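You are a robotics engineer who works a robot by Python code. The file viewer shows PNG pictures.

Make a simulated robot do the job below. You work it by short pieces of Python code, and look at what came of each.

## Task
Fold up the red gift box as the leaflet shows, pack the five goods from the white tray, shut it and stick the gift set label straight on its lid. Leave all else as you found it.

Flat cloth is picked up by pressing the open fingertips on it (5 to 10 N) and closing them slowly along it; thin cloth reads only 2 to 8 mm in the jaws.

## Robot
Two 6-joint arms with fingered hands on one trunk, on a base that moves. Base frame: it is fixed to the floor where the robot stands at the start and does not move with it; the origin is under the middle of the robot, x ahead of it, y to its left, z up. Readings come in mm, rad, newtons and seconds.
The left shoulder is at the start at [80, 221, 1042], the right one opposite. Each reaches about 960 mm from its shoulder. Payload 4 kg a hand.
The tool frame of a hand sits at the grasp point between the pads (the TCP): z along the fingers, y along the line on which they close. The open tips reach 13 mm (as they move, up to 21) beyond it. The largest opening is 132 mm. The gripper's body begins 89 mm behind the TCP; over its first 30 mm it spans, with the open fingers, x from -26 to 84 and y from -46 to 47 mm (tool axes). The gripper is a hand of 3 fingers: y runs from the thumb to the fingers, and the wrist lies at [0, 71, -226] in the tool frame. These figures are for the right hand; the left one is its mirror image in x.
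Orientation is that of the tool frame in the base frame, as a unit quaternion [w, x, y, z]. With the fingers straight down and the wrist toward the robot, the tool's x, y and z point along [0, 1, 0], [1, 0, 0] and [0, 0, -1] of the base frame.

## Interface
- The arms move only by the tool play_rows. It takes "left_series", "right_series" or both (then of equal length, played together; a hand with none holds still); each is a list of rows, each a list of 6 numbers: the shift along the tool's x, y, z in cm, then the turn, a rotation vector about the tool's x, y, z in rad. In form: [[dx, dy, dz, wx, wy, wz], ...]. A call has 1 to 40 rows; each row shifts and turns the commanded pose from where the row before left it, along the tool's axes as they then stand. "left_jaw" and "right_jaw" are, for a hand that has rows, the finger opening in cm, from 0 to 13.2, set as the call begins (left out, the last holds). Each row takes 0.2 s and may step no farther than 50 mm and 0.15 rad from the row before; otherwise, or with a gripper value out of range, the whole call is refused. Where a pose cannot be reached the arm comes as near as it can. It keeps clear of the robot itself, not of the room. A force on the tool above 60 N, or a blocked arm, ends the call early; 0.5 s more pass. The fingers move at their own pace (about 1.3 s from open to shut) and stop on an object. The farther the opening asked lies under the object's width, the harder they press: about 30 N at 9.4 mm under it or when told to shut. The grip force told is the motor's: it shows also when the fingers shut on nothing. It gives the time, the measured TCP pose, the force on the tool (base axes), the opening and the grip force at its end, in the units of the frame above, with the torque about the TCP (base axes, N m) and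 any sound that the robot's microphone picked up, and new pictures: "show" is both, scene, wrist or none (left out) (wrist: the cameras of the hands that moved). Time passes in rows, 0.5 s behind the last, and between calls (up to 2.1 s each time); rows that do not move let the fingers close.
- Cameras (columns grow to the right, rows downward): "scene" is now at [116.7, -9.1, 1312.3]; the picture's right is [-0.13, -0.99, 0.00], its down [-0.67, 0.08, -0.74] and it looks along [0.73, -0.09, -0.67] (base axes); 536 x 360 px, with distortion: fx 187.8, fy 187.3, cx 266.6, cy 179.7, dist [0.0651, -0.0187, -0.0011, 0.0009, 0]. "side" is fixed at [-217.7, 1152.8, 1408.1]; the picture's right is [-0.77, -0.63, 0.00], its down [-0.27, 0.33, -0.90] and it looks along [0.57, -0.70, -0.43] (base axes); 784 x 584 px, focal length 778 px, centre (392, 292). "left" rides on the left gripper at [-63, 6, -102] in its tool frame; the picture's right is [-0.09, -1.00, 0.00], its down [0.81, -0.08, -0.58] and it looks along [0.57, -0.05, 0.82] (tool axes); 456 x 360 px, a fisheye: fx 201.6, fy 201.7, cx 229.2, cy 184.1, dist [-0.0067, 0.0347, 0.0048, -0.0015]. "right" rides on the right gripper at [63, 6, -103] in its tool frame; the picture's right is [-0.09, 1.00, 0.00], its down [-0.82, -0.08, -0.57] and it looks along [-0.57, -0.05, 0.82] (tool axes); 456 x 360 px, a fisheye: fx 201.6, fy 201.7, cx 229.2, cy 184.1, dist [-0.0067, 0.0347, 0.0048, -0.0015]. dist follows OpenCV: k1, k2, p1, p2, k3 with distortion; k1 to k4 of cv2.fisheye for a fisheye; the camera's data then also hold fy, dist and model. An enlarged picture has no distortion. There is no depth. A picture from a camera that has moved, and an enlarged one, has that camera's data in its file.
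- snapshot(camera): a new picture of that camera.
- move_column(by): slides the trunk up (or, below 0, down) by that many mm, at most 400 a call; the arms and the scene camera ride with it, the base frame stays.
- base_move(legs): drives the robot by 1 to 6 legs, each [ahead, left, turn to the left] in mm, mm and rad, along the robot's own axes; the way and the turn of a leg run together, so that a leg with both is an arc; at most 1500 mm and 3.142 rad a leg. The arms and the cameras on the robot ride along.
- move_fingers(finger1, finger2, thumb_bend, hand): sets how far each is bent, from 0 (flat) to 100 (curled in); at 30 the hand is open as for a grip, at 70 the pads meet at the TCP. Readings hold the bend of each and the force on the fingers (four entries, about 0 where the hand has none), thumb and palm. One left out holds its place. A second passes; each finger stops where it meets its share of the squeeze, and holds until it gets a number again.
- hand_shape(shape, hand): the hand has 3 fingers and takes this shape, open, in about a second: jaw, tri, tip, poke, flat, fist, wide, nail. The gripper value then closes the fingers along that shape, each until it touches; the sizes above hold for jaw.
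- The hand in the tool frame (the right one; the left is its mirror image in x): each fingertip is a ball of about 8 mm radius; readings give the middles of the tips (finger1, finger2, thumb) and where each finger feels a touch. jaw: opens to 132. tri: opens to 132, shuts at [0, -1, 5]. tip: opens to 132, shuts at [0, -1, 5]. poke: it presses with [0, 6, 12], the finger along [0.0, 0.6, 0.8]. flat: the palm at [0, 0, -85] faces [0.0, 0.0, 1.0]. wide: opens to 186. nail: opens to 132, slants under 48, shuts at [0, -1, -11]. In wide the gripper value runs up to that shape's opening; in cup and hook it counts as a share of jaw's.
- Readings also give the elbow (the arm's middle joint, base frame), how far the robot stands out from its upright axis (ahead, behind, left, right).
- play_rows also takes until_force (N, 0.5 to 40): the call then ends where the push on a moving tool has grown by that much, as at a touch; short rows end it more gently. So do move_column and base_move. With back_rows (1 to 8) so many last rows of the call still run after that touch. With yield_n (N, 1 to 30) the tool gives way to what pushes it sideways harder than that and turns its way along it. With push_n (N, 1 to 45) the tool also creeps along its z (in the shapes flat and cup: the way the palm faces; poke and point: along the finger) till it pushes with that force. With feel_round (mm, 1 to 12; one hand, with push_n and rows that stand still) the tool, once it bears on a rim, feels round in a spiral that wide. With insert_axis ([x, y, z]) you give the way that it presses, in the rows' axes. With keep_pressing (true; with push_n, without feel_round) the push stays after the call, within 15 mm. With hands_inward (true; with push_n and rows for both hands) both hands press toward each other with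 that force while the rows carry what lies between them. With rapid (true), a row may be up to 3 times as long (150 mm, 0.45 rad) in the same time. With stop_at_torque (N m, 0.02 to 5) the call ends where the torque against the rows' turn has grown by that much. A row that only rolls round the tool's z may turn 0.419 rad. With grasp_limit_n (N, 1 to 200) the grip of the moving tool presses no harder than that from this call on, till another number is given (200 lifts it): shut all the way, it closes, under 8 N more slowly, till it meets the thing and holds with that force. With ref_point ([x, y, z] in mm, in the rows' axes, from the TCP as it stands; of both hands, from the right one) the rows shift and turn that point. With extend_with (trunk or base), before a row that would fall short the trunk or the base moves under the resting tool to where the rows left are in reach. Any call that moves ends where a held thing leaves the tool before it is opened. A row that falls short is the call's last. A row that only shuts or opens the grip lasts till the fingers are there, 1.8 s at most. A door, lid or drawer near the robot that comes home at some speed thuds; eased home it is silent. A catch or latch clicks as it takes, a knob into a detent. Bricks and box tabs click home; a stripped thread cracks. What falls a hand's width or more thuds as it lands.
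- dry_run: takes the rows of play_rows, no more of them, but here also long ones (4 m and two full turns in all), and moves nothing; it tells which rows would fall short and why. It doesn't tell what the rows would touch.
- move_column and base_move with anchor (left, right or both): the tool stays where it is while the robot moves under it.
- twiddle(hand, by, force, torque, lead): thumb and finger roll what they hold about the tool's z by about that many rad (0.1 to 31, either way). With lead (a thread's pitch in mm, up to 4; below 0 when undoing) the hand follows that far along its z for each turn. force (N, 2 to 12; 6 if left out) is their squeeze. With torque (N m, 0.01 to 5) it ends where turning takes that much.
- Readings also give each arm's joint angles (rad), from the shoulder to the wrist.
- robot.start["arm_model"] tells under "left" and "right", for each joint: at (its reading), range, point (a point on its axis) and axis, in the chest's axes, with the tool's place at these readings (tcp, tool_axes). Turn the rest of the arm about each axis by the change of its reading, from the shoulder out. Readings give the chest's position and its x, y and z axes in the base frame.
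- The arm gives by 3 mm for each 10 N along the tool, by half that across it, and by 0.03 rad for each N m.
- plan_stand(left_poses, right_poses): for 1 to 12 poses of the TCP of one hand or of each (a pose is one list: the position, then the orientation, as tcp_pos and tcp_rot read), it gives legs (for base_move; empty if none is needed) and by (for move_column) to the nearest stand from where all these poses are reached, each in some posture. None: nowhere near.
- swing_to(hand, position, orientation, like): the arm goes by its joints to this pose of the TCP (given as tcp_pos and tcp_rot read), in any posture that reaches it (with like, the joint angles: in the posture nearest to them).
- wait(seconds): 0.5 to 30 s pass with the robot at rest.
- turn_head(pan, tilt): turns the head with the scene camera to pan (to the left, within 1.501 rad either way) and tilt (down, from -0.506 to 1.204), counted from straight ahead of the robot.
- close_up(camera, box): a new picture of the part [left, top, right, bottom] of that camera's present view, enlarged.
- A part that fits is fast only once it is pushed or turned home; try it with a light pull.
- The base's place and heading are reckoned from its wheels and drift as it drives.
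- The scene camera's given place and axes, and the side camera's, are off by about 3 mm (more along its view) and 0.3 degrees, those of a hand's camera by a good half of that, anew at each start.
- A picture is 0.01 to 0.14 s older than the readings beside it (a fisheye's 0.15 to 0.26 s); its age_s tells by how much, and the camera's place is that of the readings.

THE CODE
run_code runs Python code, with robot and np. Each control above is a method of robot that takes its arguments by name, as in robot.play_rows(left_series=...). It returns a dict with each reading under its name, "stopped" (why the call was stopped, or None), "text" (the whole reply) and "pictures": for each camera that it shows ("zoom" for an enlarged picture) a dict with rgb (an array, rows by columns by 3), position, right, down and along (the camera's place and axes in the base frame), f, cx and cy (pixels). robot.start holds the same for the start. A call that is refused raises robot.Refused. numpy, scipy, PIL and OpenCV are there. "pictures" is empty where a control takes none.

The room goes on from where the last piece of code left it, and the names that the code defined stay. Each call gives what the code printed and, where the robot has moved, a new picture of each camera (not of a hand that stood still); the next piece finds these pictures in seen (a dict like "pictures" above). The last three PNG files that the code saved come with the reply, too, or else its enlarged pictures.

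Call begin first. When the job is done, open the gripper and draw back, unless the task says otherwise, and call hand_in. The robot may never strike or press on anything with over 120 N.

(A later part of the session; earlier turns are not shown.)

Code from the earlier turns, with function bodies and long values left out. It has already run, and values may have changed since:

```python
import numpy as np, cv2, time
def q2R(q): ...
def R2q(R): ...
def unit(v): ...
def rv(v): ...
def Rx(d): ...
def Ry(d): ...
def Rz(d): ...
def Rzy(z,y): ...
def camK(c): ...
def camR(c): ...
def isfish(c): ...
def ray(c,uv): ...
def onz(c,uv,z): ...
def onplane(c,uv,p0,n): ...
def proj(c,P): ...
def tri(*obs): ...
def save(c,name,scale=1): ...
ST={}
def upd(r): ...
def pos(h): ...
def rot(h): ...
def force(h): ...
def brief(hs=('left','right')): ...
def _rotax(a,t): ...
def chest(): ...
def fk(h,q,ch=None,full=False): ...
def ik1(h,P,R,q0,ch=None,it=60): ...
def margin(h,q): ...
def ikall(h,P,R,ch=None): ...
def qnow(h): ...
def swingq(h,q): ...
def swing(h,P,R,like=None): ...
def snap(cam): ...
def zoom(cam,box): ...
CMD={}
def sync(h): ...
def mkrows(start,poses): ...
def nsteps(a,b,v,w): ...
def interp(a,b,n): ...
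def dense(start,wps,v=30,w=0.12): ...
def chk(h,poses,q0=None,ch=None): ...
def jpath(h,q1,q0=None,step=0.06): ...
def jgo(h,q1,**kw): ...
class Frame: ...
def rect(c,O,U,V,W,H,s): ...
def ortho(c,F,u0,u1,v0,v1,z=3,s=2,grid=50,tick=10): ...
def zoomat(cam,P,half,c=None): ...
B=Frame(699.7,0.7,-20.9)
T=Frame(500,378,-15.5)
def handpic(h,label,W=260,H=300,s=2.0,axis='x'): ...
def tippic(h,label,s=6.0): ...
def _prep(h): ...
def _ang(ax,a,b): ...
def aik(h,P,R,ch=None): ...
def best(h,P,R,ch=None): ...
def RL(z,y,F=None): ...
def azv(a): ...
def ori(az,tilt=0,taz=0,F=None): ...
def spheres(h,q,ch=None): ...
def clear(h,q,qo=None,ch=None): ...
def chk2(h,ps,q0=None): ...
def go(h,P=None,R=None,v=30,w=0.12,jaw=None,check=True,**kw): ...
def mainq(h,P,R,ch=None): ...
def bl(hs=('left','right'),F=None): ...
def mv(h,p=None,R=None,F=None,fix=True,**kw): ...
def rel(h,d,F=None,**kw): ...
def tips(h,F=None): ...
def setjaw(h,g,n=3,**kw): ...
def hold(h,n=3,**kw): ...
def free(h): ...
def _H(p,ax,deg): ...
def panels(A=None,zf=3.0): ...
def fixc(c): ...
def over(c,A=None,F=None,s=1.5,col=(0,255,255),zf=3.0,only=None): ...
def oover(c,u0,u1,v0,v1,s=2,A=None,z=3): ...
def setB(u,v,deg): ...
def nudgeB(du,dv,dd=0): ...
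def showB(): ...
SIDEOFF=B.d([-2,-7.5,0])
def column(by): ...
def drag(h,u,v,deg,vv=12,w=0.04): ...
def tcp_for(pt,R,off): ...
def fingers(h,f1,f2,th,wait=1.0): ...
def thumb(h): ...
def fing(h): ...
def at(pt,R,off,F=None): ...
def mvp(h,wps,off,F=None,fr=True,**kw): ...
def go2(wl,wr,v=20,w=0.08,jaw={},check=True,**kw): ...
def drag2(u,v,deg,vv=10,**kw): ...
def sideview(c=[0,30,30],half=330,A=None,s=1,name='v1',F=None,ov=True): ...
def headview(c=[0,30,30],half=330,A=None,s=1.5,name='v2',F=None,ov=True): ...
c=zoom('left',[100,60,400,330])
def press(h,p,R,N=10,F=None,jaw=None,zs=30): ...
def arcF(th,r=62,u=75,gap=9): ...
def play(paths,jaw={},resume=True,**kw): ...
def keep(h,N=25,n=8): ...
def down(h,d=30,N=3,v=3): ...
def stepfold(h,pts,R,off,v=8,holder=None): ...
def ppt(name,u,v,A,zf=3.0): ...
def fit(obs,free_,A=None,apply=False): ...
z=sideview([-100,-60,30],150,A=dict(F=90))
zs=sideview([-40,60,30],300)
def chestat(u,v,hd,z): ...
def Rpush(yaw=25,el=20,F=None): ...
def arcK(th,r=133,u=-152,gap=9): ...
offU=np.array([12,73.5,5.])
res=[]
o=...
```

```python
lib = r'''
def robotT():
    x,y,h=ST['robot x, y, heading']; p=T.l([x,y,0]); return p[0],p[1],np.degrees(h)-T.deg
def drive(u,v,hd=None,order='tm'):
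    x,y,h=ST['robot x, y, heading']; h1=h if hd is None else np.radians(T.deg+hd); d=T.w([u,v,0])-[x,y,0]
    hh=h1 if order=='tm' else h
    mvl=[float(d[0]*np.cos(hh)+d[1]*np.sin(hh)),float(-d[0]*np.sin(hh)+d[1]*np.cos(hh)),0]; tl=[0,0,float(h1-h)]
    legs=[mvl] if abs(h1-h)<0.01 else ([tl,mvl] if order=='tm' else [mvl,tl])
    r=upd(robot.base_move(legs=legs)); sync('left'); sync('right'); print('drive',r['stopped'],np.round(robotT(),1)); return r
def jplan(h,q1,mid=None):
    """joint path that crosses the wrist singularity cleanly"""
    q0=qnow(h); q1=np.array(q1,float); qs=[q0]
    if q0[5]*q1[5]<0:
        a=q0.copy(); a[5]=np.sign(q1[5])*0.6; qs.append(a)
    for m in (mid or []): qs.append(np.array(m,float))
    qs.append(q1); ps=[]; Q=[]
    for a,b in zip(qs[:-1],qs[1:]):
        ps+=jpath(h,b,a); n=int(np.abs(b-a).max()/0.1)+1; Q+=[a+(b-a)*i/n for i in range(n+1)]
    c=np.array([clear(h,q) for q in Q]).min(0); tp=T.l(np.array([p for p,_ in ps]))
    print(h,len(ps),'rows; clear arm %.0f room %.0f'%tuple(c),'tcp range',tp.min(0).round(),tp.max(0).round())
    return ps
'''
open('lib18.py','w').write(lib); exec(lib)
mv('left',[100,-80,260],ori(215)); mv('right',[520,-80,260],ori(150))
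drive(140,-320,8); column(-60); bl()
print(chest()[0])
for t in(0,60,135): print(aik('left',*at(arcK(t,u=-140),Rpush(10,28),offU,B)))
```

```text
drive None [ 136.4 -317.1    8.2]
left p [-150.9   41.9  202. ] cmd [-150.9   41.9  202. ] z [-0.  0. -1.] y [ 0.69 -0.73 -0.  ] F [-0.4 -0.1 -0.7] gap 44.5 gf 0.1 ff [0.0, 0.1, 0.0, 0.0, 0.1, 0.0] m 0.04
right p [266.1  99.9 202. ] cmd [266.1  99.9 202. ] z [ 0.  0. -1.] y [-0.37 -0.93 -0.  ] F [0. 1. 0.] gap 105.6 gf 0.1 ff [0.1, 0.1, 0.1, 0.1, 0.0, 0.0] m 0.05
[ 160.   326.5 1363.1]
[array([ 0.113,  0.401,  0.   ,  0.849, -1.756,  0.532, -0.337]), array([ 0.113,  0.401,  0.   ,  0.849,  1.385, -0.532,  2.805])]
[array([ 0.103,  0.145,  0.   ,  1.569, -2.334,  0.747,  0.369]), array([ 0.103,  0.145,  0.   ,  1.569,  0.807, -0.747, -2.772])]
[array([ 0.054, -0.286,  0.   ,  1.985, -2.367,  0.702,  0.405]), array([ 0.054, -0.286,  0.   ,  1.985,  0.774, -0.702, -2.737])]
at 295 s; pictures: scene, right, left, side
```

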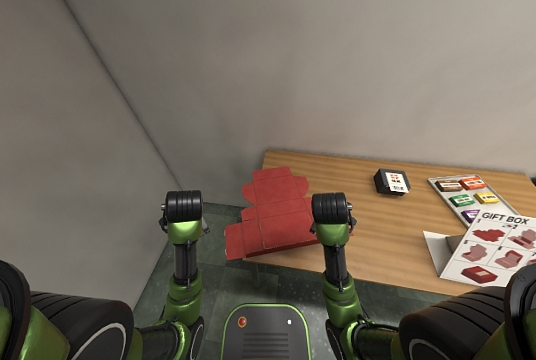

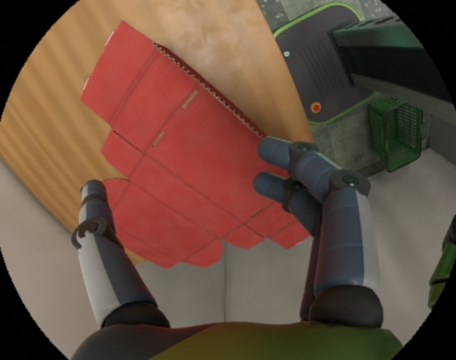

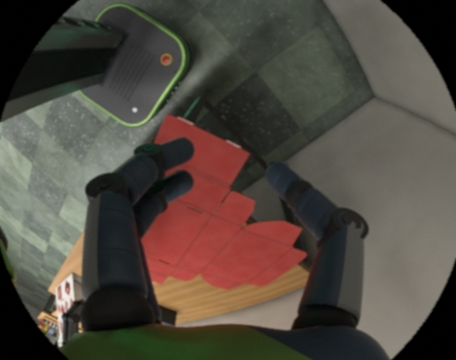

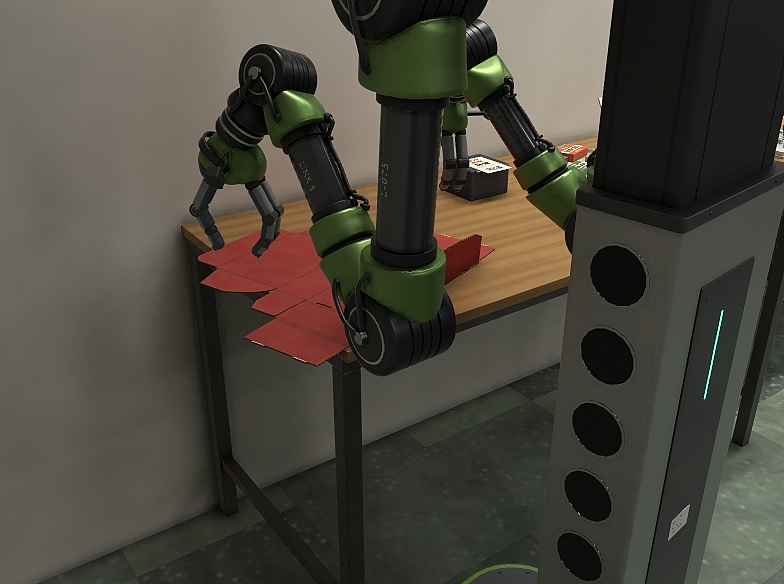

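```python
lib = r'''
if 'SIDE_R' not in globals(): SIDE_R=np.eye(3); SIDE_T=SIDEOFF.copy()
def fixc(c):
    if abs(c['position'][1]-1152.8)<0.05 and abs(c['position'][0]+217.7)<0.05:
        c=dict(c); c['position']=SIDE_R@np.array(c['position'])+SIDE_T
        for k in('right','down','along'): c[k]=SIDE_R@np.array(c[k])
    return c
def drift(du,dv,dd):
    """the whole room is seen shifted by (du,dv,dd) about B"""
    global SIDE_R,SIDE_T
    R=Rz(dd); t=B.w([du,dv,0])-R@B.O
    SIDE_R=R@SIDE_R; SIDE_T=R@SIDE_T+t
    for F in (T,B):
        p=R@F.O+t; F.set(p[0],p[1],F.deg+dd)
'''
open('lib19.py','w').write(lib); exec(lib)
mv('right',[330,60,230],ori(160))
z=zoomat('scene',B.w([0,90,0]),380); save(oover(z,-300,300,-120,400,2),'o1')
c=zoom('left',[130,90,330,300]); save(oover(c,-300,150,-120,400,1.6),'o2')
```

```text
Traceback (most recent call last):
  File "code47", line 18, in <module>
    mv('right',[330,60,230],ori(160))
    ~~^^^^^^^^^^^^^^^^^^^^^^^^^^^^^^^
Exception: bad path {'e': 0.207, 'm': 0.0, 'jump': 0.08, 'arm': 251, 'room': 209, 'q': array([-0.07, -0.14,  0.  ,  2.57, -0.38, -1.94, -2.83])}
at 295 s; pictures: none, as the robot has not moved
```

```python
mv('right',[400,190,200],ori(140))
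z=zoomat('scene',B.w([0,90,0]),380); save(oover(z,-300,300,-120,400,2),'o1')
c=zoom('left',[130,90,330,300]); save(oover(c,-300,150,-120,400,1.6),'o2')
```

```text
at 297 s; pictures: scene, right, side, o1.png, o2.png
```

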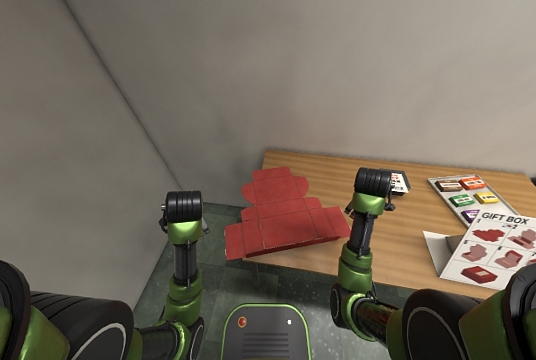

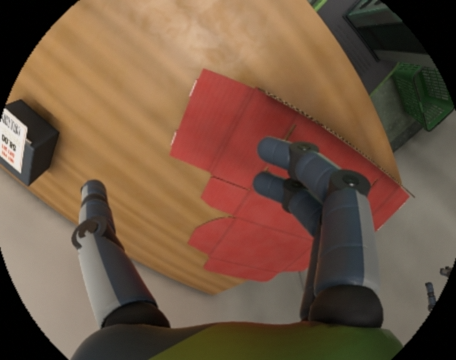

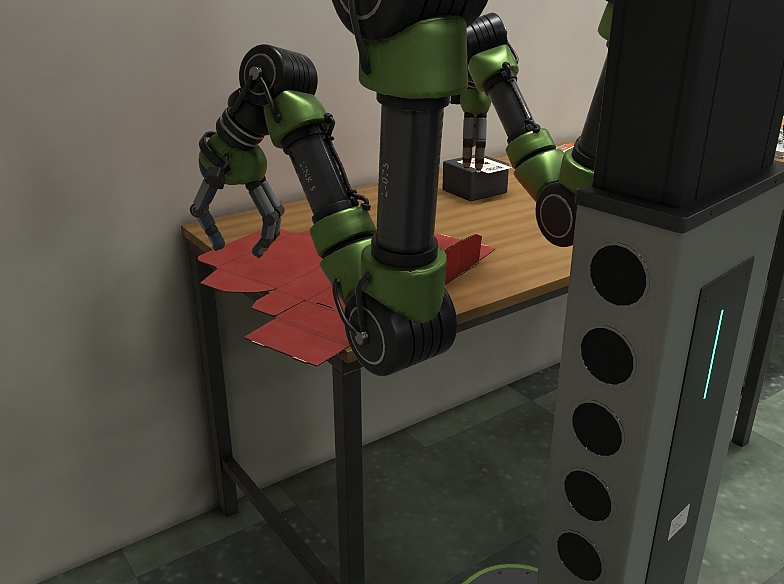

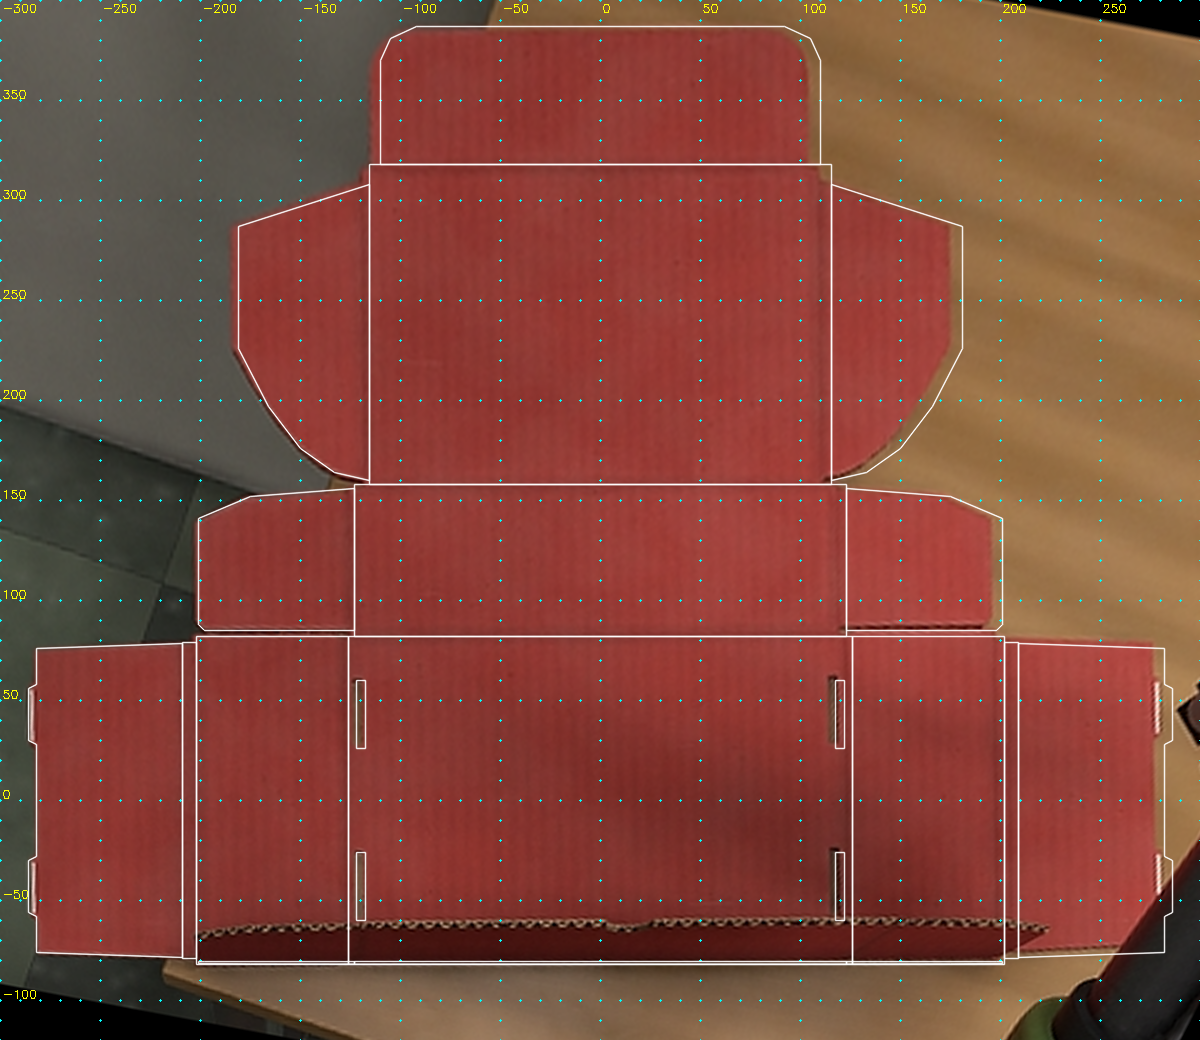

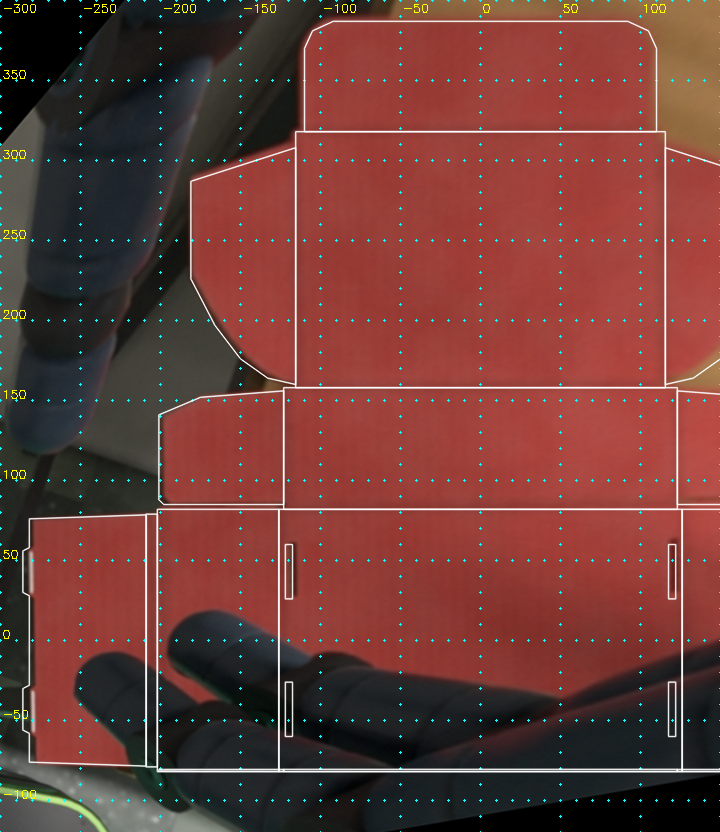

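```python
drift(0,1,0.3)
upd(robot.hand_shape(shape='jaw',hand='right'))
mv('right',[0,-10,130],ori(145,F=B),F=B,jaw=40); mv('right',[0,-10,35],F=B); down('right',25,4); keep('right',22)
Rk=Rpush(10,28); offU=np.array([12,73.5,5.])
Pp=at([-270,215,90],Rk,offU,B); q=[s for s in aik('left',*Pp) if s[5]>0][0]; print(q,qnow('left'))
mv('left',[-300,170,200],ori(225))
ps=jplan('left',q); print(robot.dry_run(left_series=mkrows(CMD['left'],ps[:40]))['text'][:300])
```

```text
stopped: stopped in row 9 (right hand): the force on the tool changed by as much as was asked; the commanded pose now l
right p [-1.4 -9.3 16.1] cmd [-1.4 -9.3 16.1] z [-0.01 -0.   -1.  ] y [-0.57 -0.82  0.  ] F [ 0.5 -4.5 18.5] gap 37.0 gf 1.0 ff [8.4, 8.1, 0.1, 0.0, 6.7, 0.1] m 0.63
[ 0.373  0.341  0.     1.232 -2.062  0.883  0.003] [-0.103 -0.068  0.     2.525 -0.454 -1.855 -2.695]
left 46 rows; clear arm 245 room 232 tcp range [-356.  189.   82.] [-193.  378.  617.]
every row is in reach
left fingertips at the last pose, as now bent (base frame): [[874.0, 468.0, 944.0], [865.0, 456.0, 962.0], [921.0, 470.0, 985.0]]
at 309 s; pictures: scene, right, left, side
```

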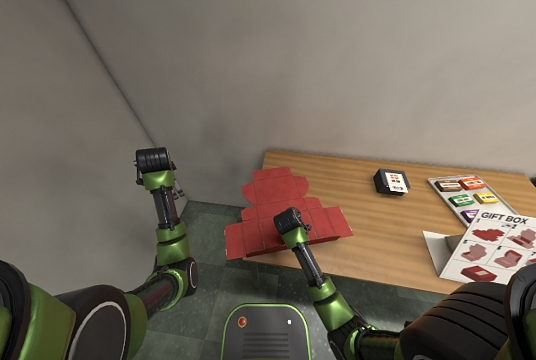

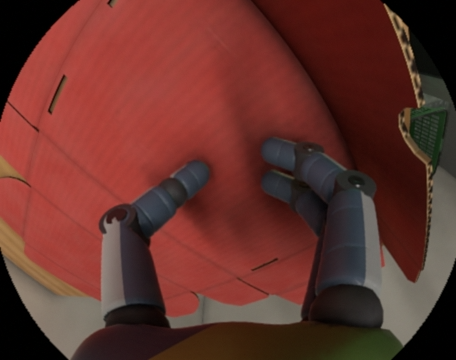

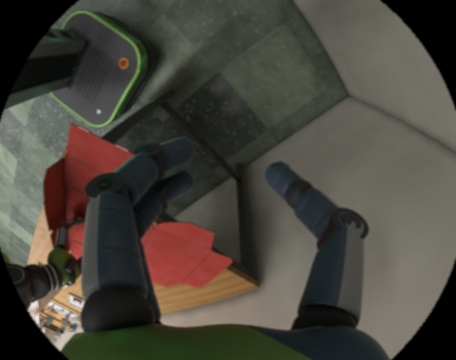

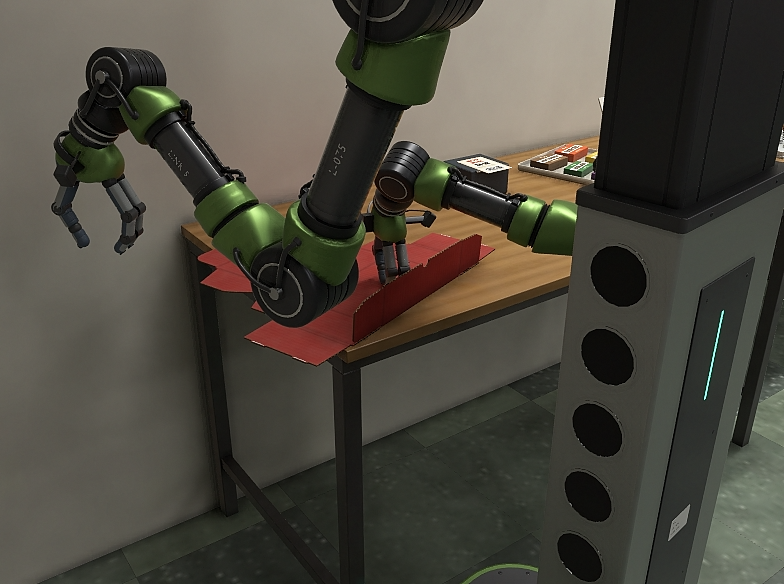

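```python
play({'left':ps},{'left':132}); brief('left')
mvp('left',[([-270,215,60],Rk),([-265,215,-32],Rk),([-148,215,-32],Rk)],offU,B,v=20); bl(F=B); print(tips('left',B))
z=sideview([-130,200,10],200,ov=False)
```

```text
left p [864.9 482.6 881.8] z [ 0.21 -0.86 -0.47] y [-0.97 -0.24 -0.  ] F [0.6 0.5 0.1] gap 131.7 gf 0.0 q [ 0.38  0.33  0.    1.26 -2.07  0.89  0.01]
left p [-169.3  285.3  -39.1] cmd [-170.7  285.6  -40.2] z [ 0.87  0.16 -0.47] y [ 0.18 -0.98 -0.  ] F [-0.1  0.9 -0.1] gap 131.7 gf 0.0 ff [0.0, 0.1, 0.0, 0.0, 0.0, 0.0] m 0.67
right p [-1.1 -7.4 15.6] cmd [-1.4 -9.3 16.1] z [-0.  0. -1.] y [-0.57 -0.82  0.  ] F [ 0.5 -7.1 23.2] gap 37.9 gf 1.2 ff [7.6, 7.8, 0.0, 0.0, 7.4, 0.0] m 0.62
[[-158.034  212.393  -52.837]
 [-146.881  214.235  -30.872]
 [-177.934  359.36   -41.678]]
at 322 s; pictures: scene, left, side, v1.png
```

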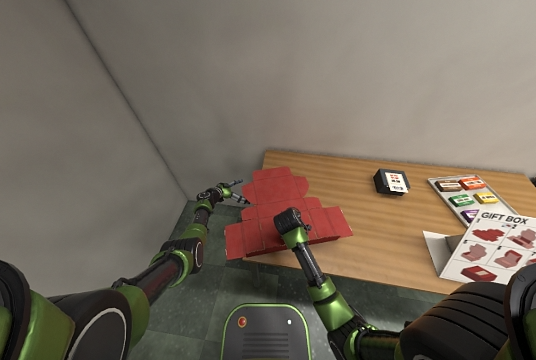

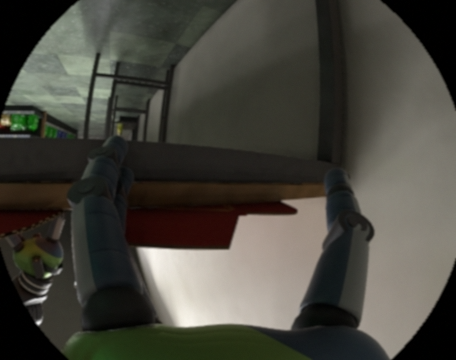

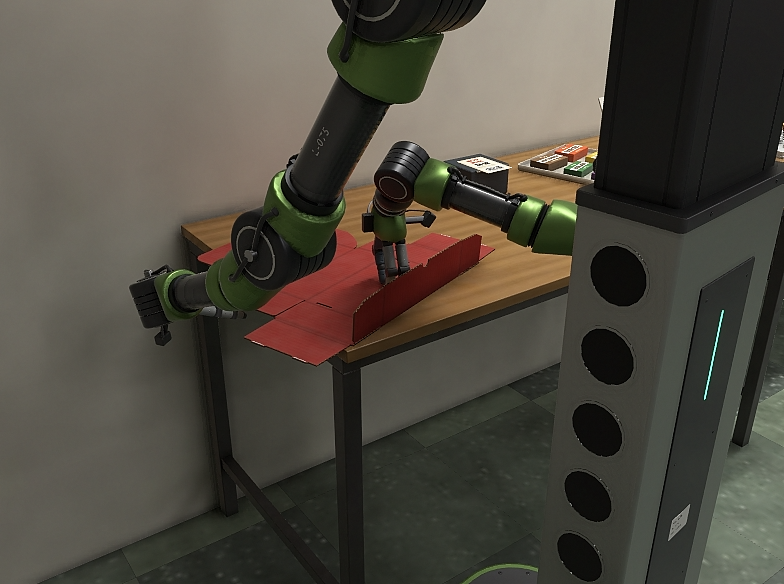

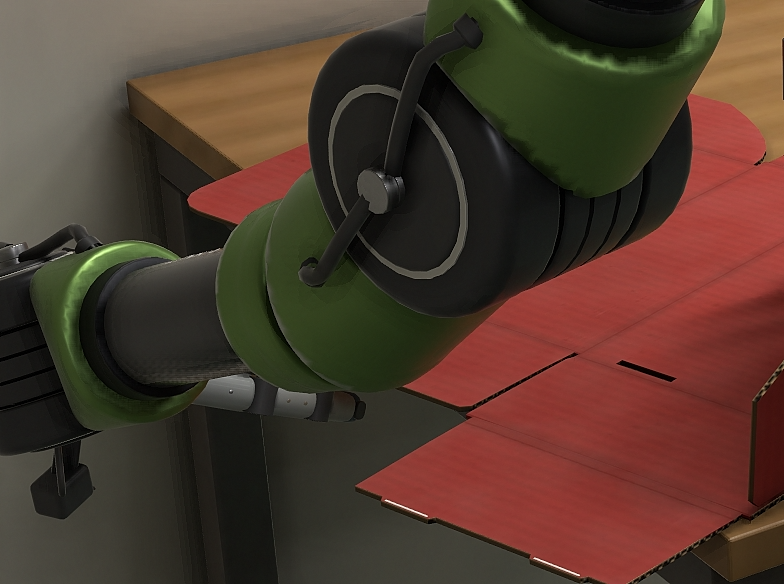

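```python
stepfold('left',[(t,arcK(t,u=-148)) for t in(0,12,24,36,48)],Rk,offU,holder=16)
z=sideview([-30,130,70],260,A=dict(K=40,lid=10)); headview([0,100,60],330,A=dict(K=40,lid=10))
```

```text
0 F [-0.2 -0.5 -0.7] [0.0, 1.1, 0.1, 0.0, 0.0, 0.0] at [-148.2  214.1   -8.9] | hold [-0.2 -6.8 22.7] [-1.1 -7.4 15.6]
12 F [-1.  -0.5 -2.1] [0.0, 1.9, 0.0, 0.1, 0.1, 0.0] at [-145.3  212.5   19.4] | hold [-0.6 -5.7 22.3] [-1.  -7.1 15.6]
24 F [-1.1 -0.2 -2.6] [0.1, 2.4, 0.0, 0.0, 0.1, 0.0] at [-145.8  207.2   46. ] | hold [-0.4 -6.1 23.6] [-1.  -7.  15.6]
36 F [-0.4  1.1 -2.4] [0.0, 2.7, 0.0, 0.1, 0.0, 0.1] at [-148.2  193.1   71.2] | hold [-0.1 -6.4 23.2] [-1.  -7.  15.6]
48 F [-1.4  1.2 -2.9] [0.0, 2.6, 0.0, 0.0, 0.0, 0.0] at [-148.4  176.6   93.5] | hold [ 0.5 -5.  22.9] [-1.  -7.  15.6]
at 334 s; pictures: scene, left, side, v1.png, v2.png
```

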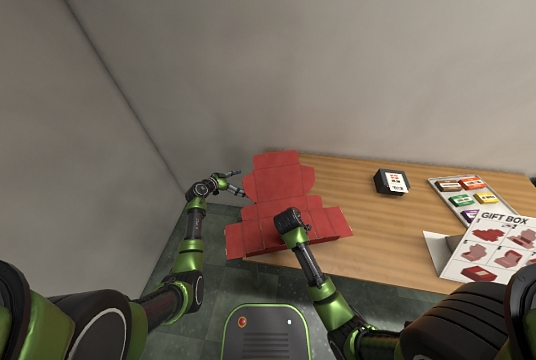

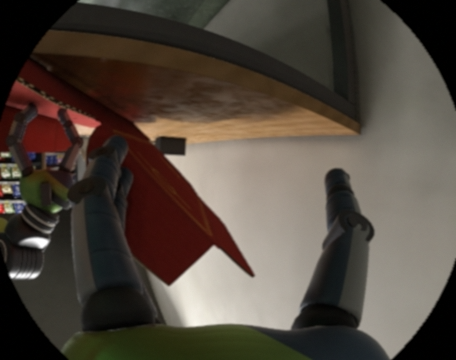

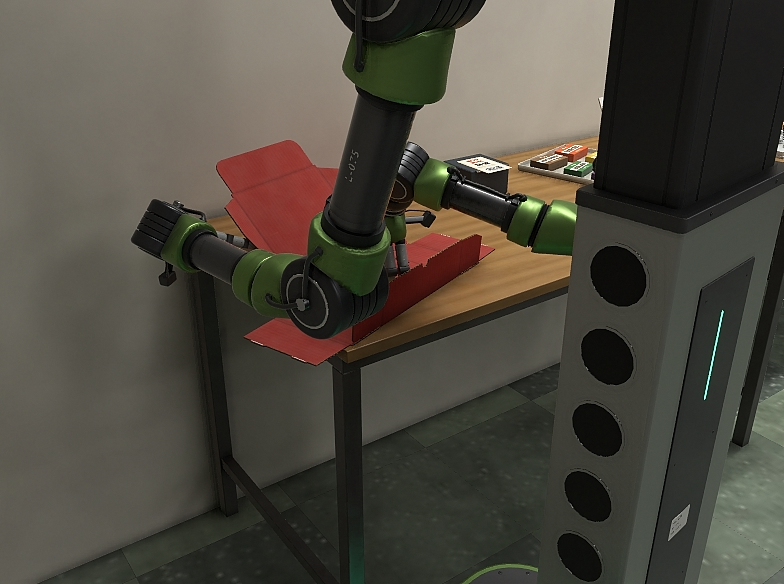

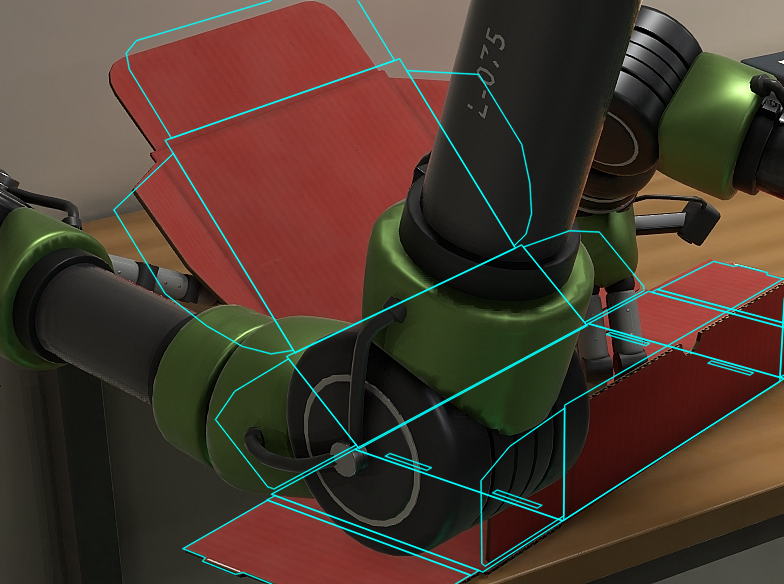

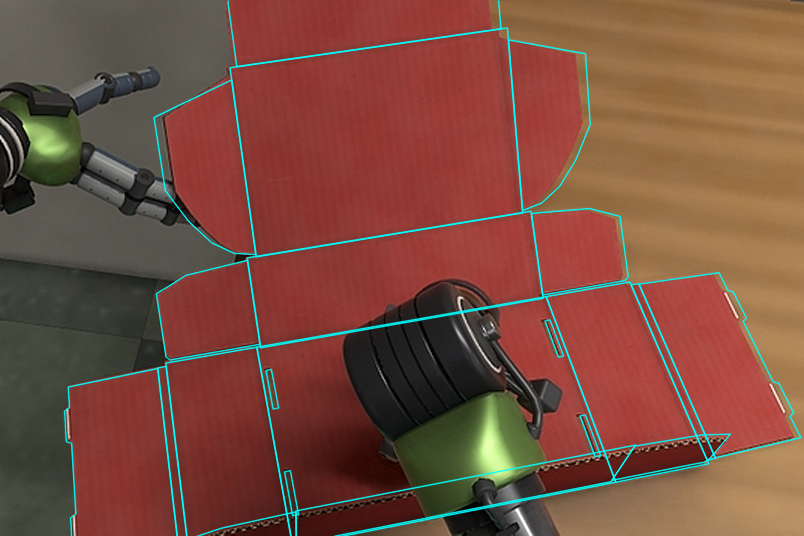

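```python
Rk=Rpush(5,16)
stepfold('left',[(t,arcK(t,u=-130)) for t in(48,62,76,90)],Rk,offU,holder=16)
z=sideview([-30,100,110],260,A=dict(K=85,lid=10)); headview([0,80,90],330,A=dict(K=85,lid=10))
```

```text
48 F [-1.7  2.1 -0.8] [0.0, 2.2, 0.0, 0.1, 0.0, 0.0] at [-131.5  177.1   93.6] | hold [-0.1 -5.9 22.9] [-1.1 -7.  15.6]
62 F [-1.5  1.5 -1.3] [0.0, 2.1, 0.0, 0.1, 0.0, 0.0] at [-128.6  151.2  112.8] | hold [-0.3 -5.9 21.6] [-1.1 -7.  15.6]
76 F [-0.4  1.9 -0.5] [0.1, 2.0, 0.1, 0.1, 0.0, 0.0] at [-128.7  122.9  127.6] | hold [-0.1 -5.7 22.3] [-1.1 -7.  15.6]
90 F [ 0.1  1.6 -0.8] [0.0, 1.6, 0.0, 0.0, 0.0, 0.0] at [-130.4   91.7  132.6] | hold [ 0.2 -5.4 21.9] [-1.1 -7.  15.6]
at 343 s; pictures: scene, left, side, v1.png, v2.png
```

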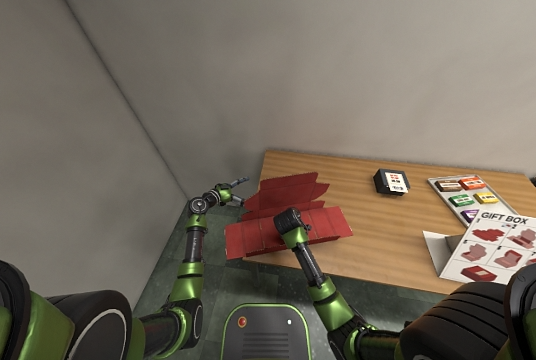

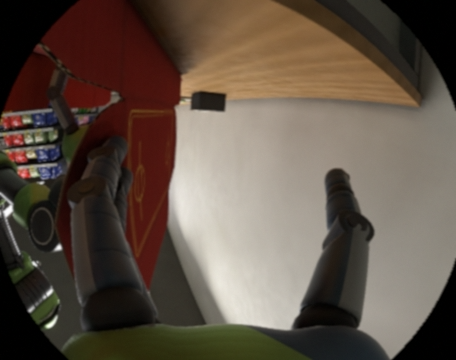

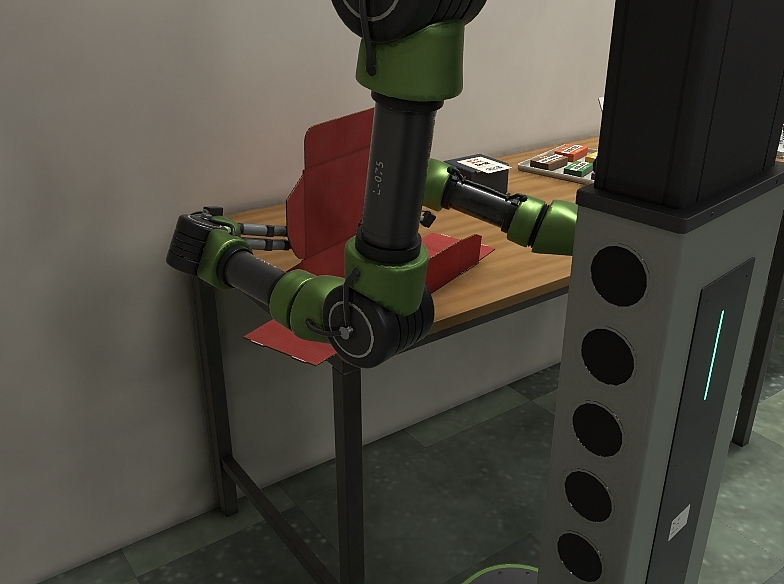

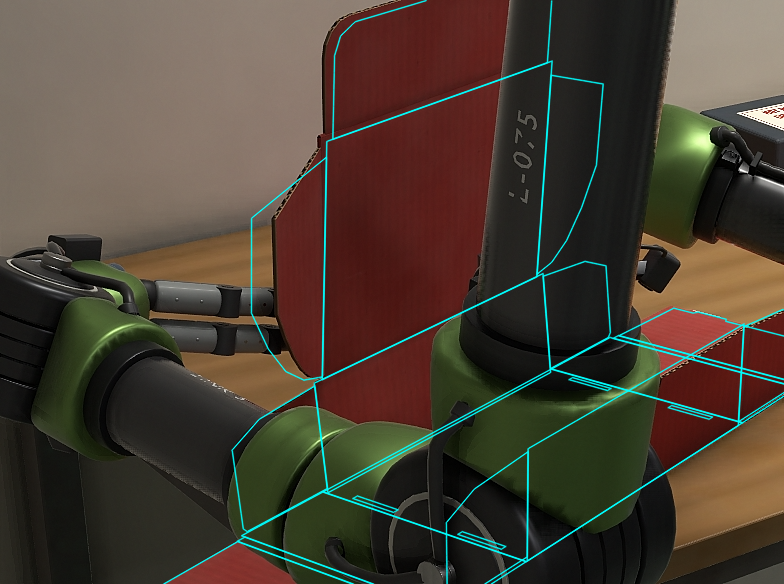

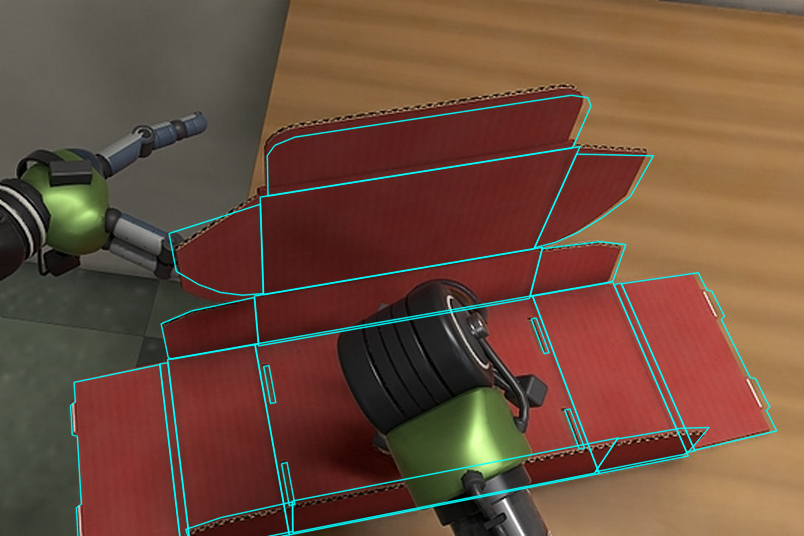

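```python
mvp('left',[(arcK(t,u=-130),Rk) for t in(75,60,45)],offU,B,fr=False,v=10)
sync('right'); rel('right',[0,0,100])
for az in(130,140,150):
    Rh=ori(az,F=B)@Ry(-14); print(az,(B.M.T@Rh)[:,2],mainq('right',B.w([243,0,17]),Rh))
Rh=ori(140,F=B)@Ry(-14)
mv('right',[243,0,115],Rh,F=B,jaw=56); mv('right',[243,0,38],F=B); down('right',28,4); keep('right',33); print(tips('right',B))
z=sideview([-30,100,110],260,A=dict(K=50,lid=0)); headview([30,80,60],360,A=dict(K=50,lid=0))
```

```text
130 [-0.156  0.185 -0.97 ] [ 0.324 -0.067  0.     1.892 -0.059 -1.095 -2.688]
140 [-0.185  0.156 -0.97 ] [ 0.364 -0.05   0.     1.875  0.102 -1.099 -2.921]
150 [-0.21   0.121 -0.97 ] [ 0.399 -0.027  0.     1.849  0.253 -1.133  3.14 ]
stopped: stopped in row 9 (right hand): the force on the tool changed by as much as was asked; the commanded pose now l
right p [241.1   0.9  18.8] cmd [241.1   0.9  18.8] z [-0.18  0.13 -0.97] y [-0.64 -0.77  0.02] F [ 3.  -5.1 23.8] gap 56.6 gf 0.0 ff [34.6, 0.1, 0.0, 0.0, 0.0, 0.0] m 0.08
[[226.243 -34.246  11.346]
 [208.06  -18.284  17.716]
 [264.841  30.703  13.389]]
at 355 s; pictures: scene, right, left, side, v1.png, v2.png
```

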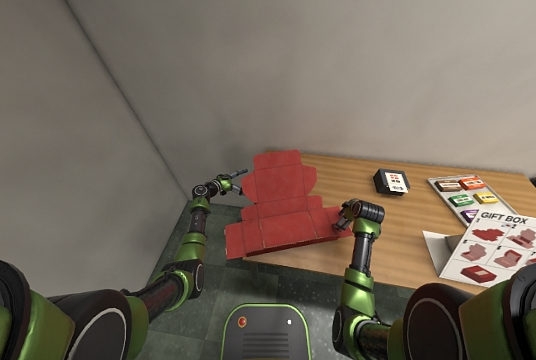

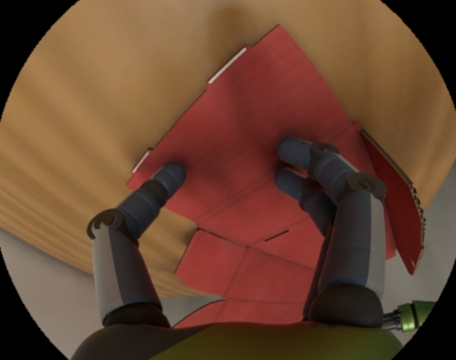

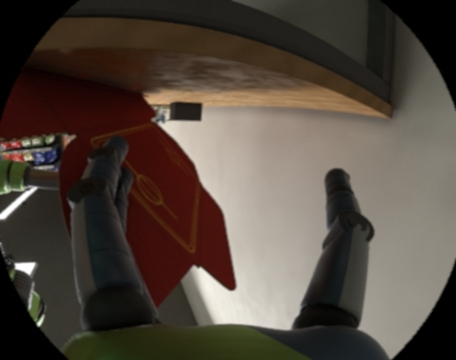

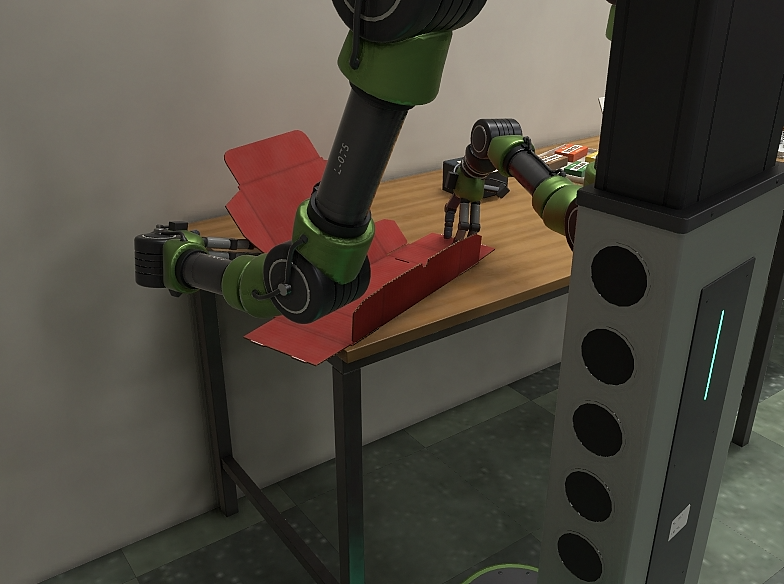

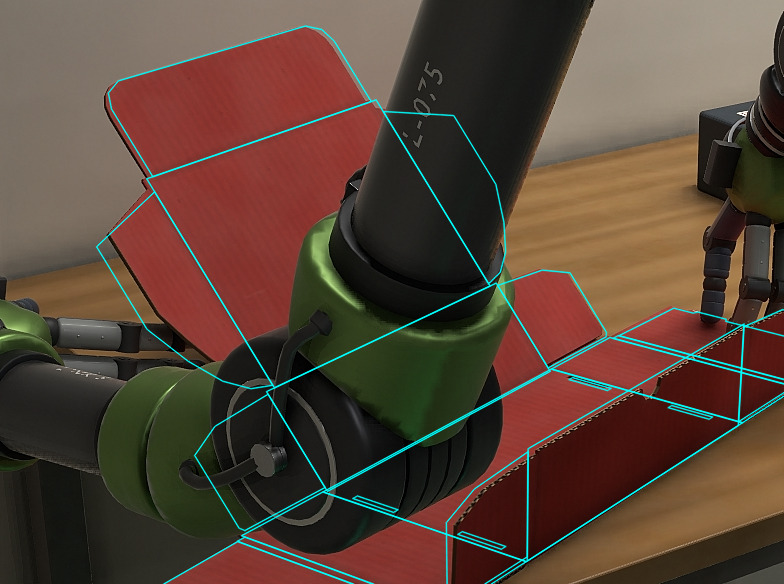

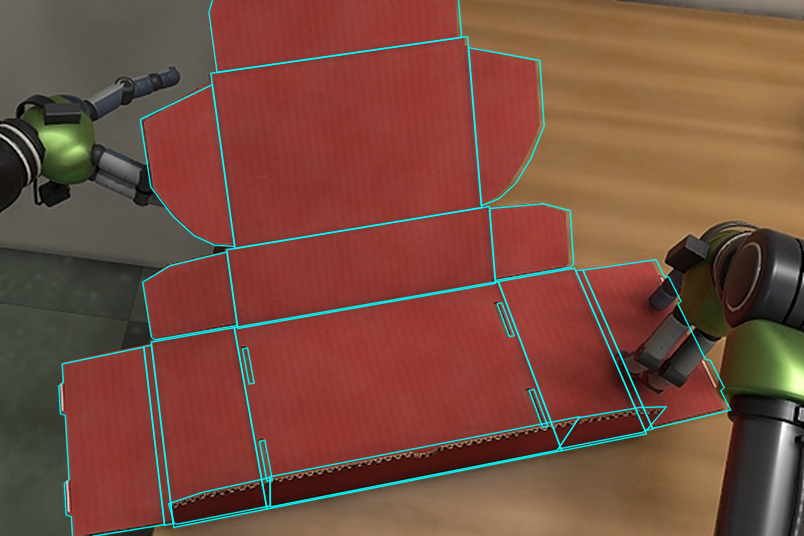

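```python
stepfold('left',[(t,arcK(t,u=-130)) for t in(70,92,106,118)],Rk,offU,holder=19)
z=sideview([-30,40,110],260,A=dict(K=115,lid=8)); zh=headview([30,30,90],360,A=dict(K=115,lid=8))
```

```text
70 F [ 0.1  1.  -0.6] [0.0, 0.9, 0.0, 0.1, 0.0, 0.1] at [-127.6  133.8  124.2] | hold [ 5.6 -6.3 30.8] [241.    1.   18.8]
92 F [-0.3  1.4 -0.6] [0.3, 1.4, 0.0, 0.1, 0.0, 0.0] at [-129.1   84.1  133.7] | hold [ 5.  -5.7 31.4] [241.1   0.5  19.6]
106 F [-1.3  2.1 -0.2] [2.0, 0.0, 0.1, 0.0, 0.0, 0.0] at [-130.4   52.4  131.9] | hold [ 3.3 -4.8 31.8] [239.3   0.9  20. ]
118 F [-0.4  1.8  0.5] [1.7, 0.0, 0.0, 0.0, 0.1, 0.0] at [-128.5   26.8  125.5] | hold [ 2.4 -4.3 31.3] [239.2   0.9  20. ]
at 366 s; pictures: scene, left, side, v1.png, v2.png
```

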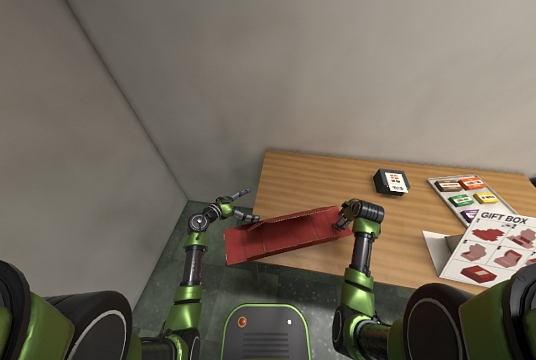

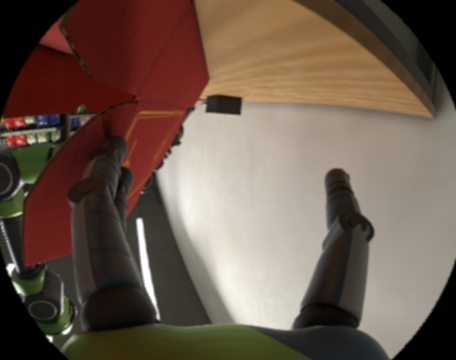

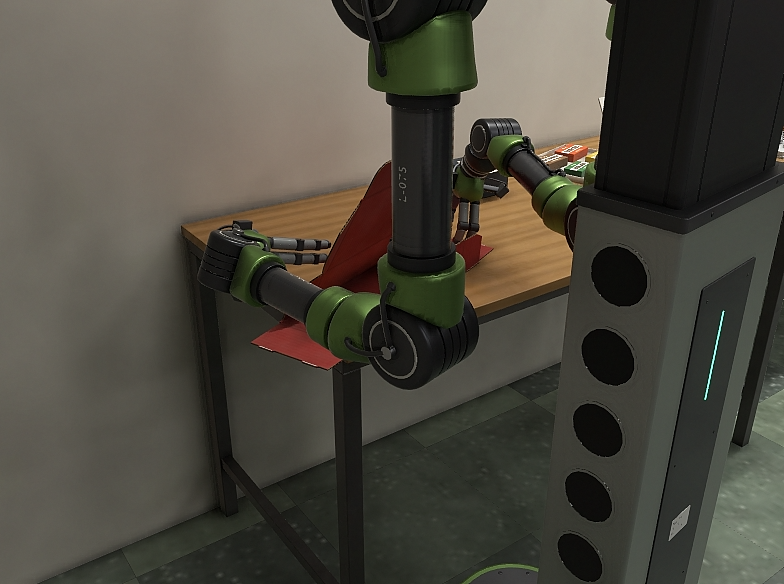

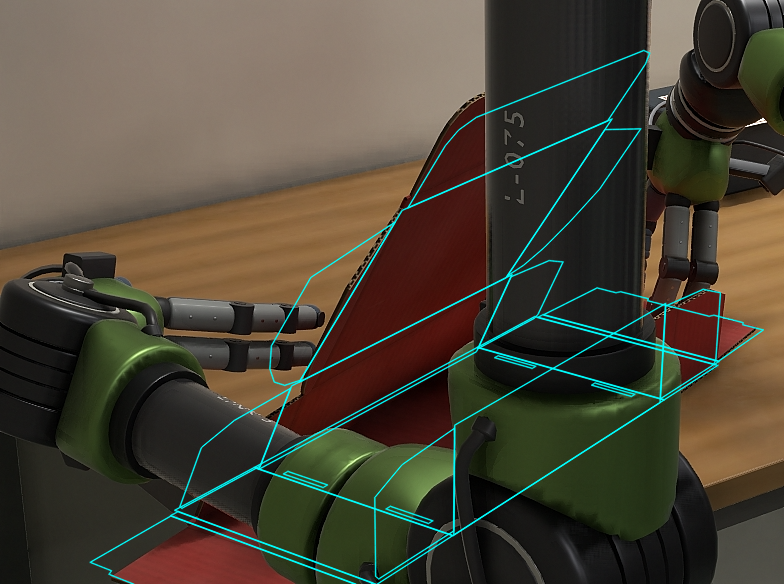

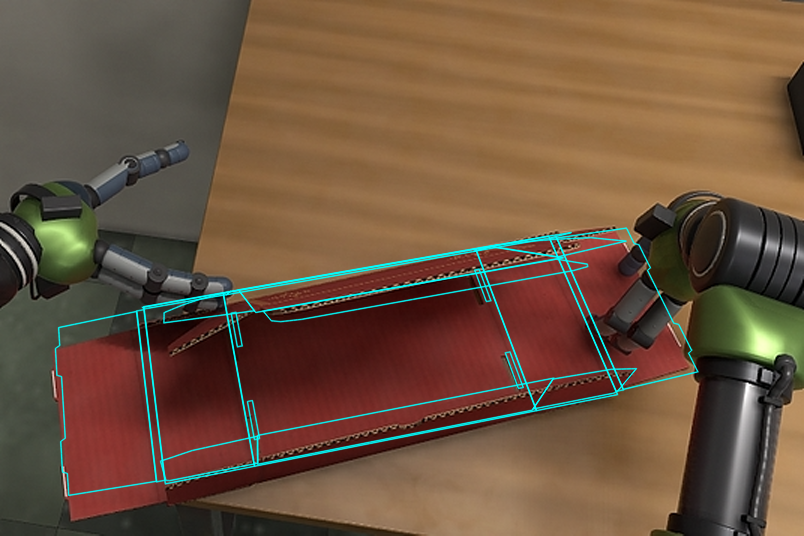

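```python
mvp('left',[(arcK(t,u=-130),Rk) for t in(105,90,72)],offU,B,fr=False,v=10)
sync('right'); rel('right',[0,0,12])
z=sideview([-30,40,110],260,A=dict(K=82,lid=0)); zh=headview([0,30,60],360,A=dict(K=82,lid=0))
```

```text
at 370 s; pictures: scene, left, side, v1.png, v2.png
```

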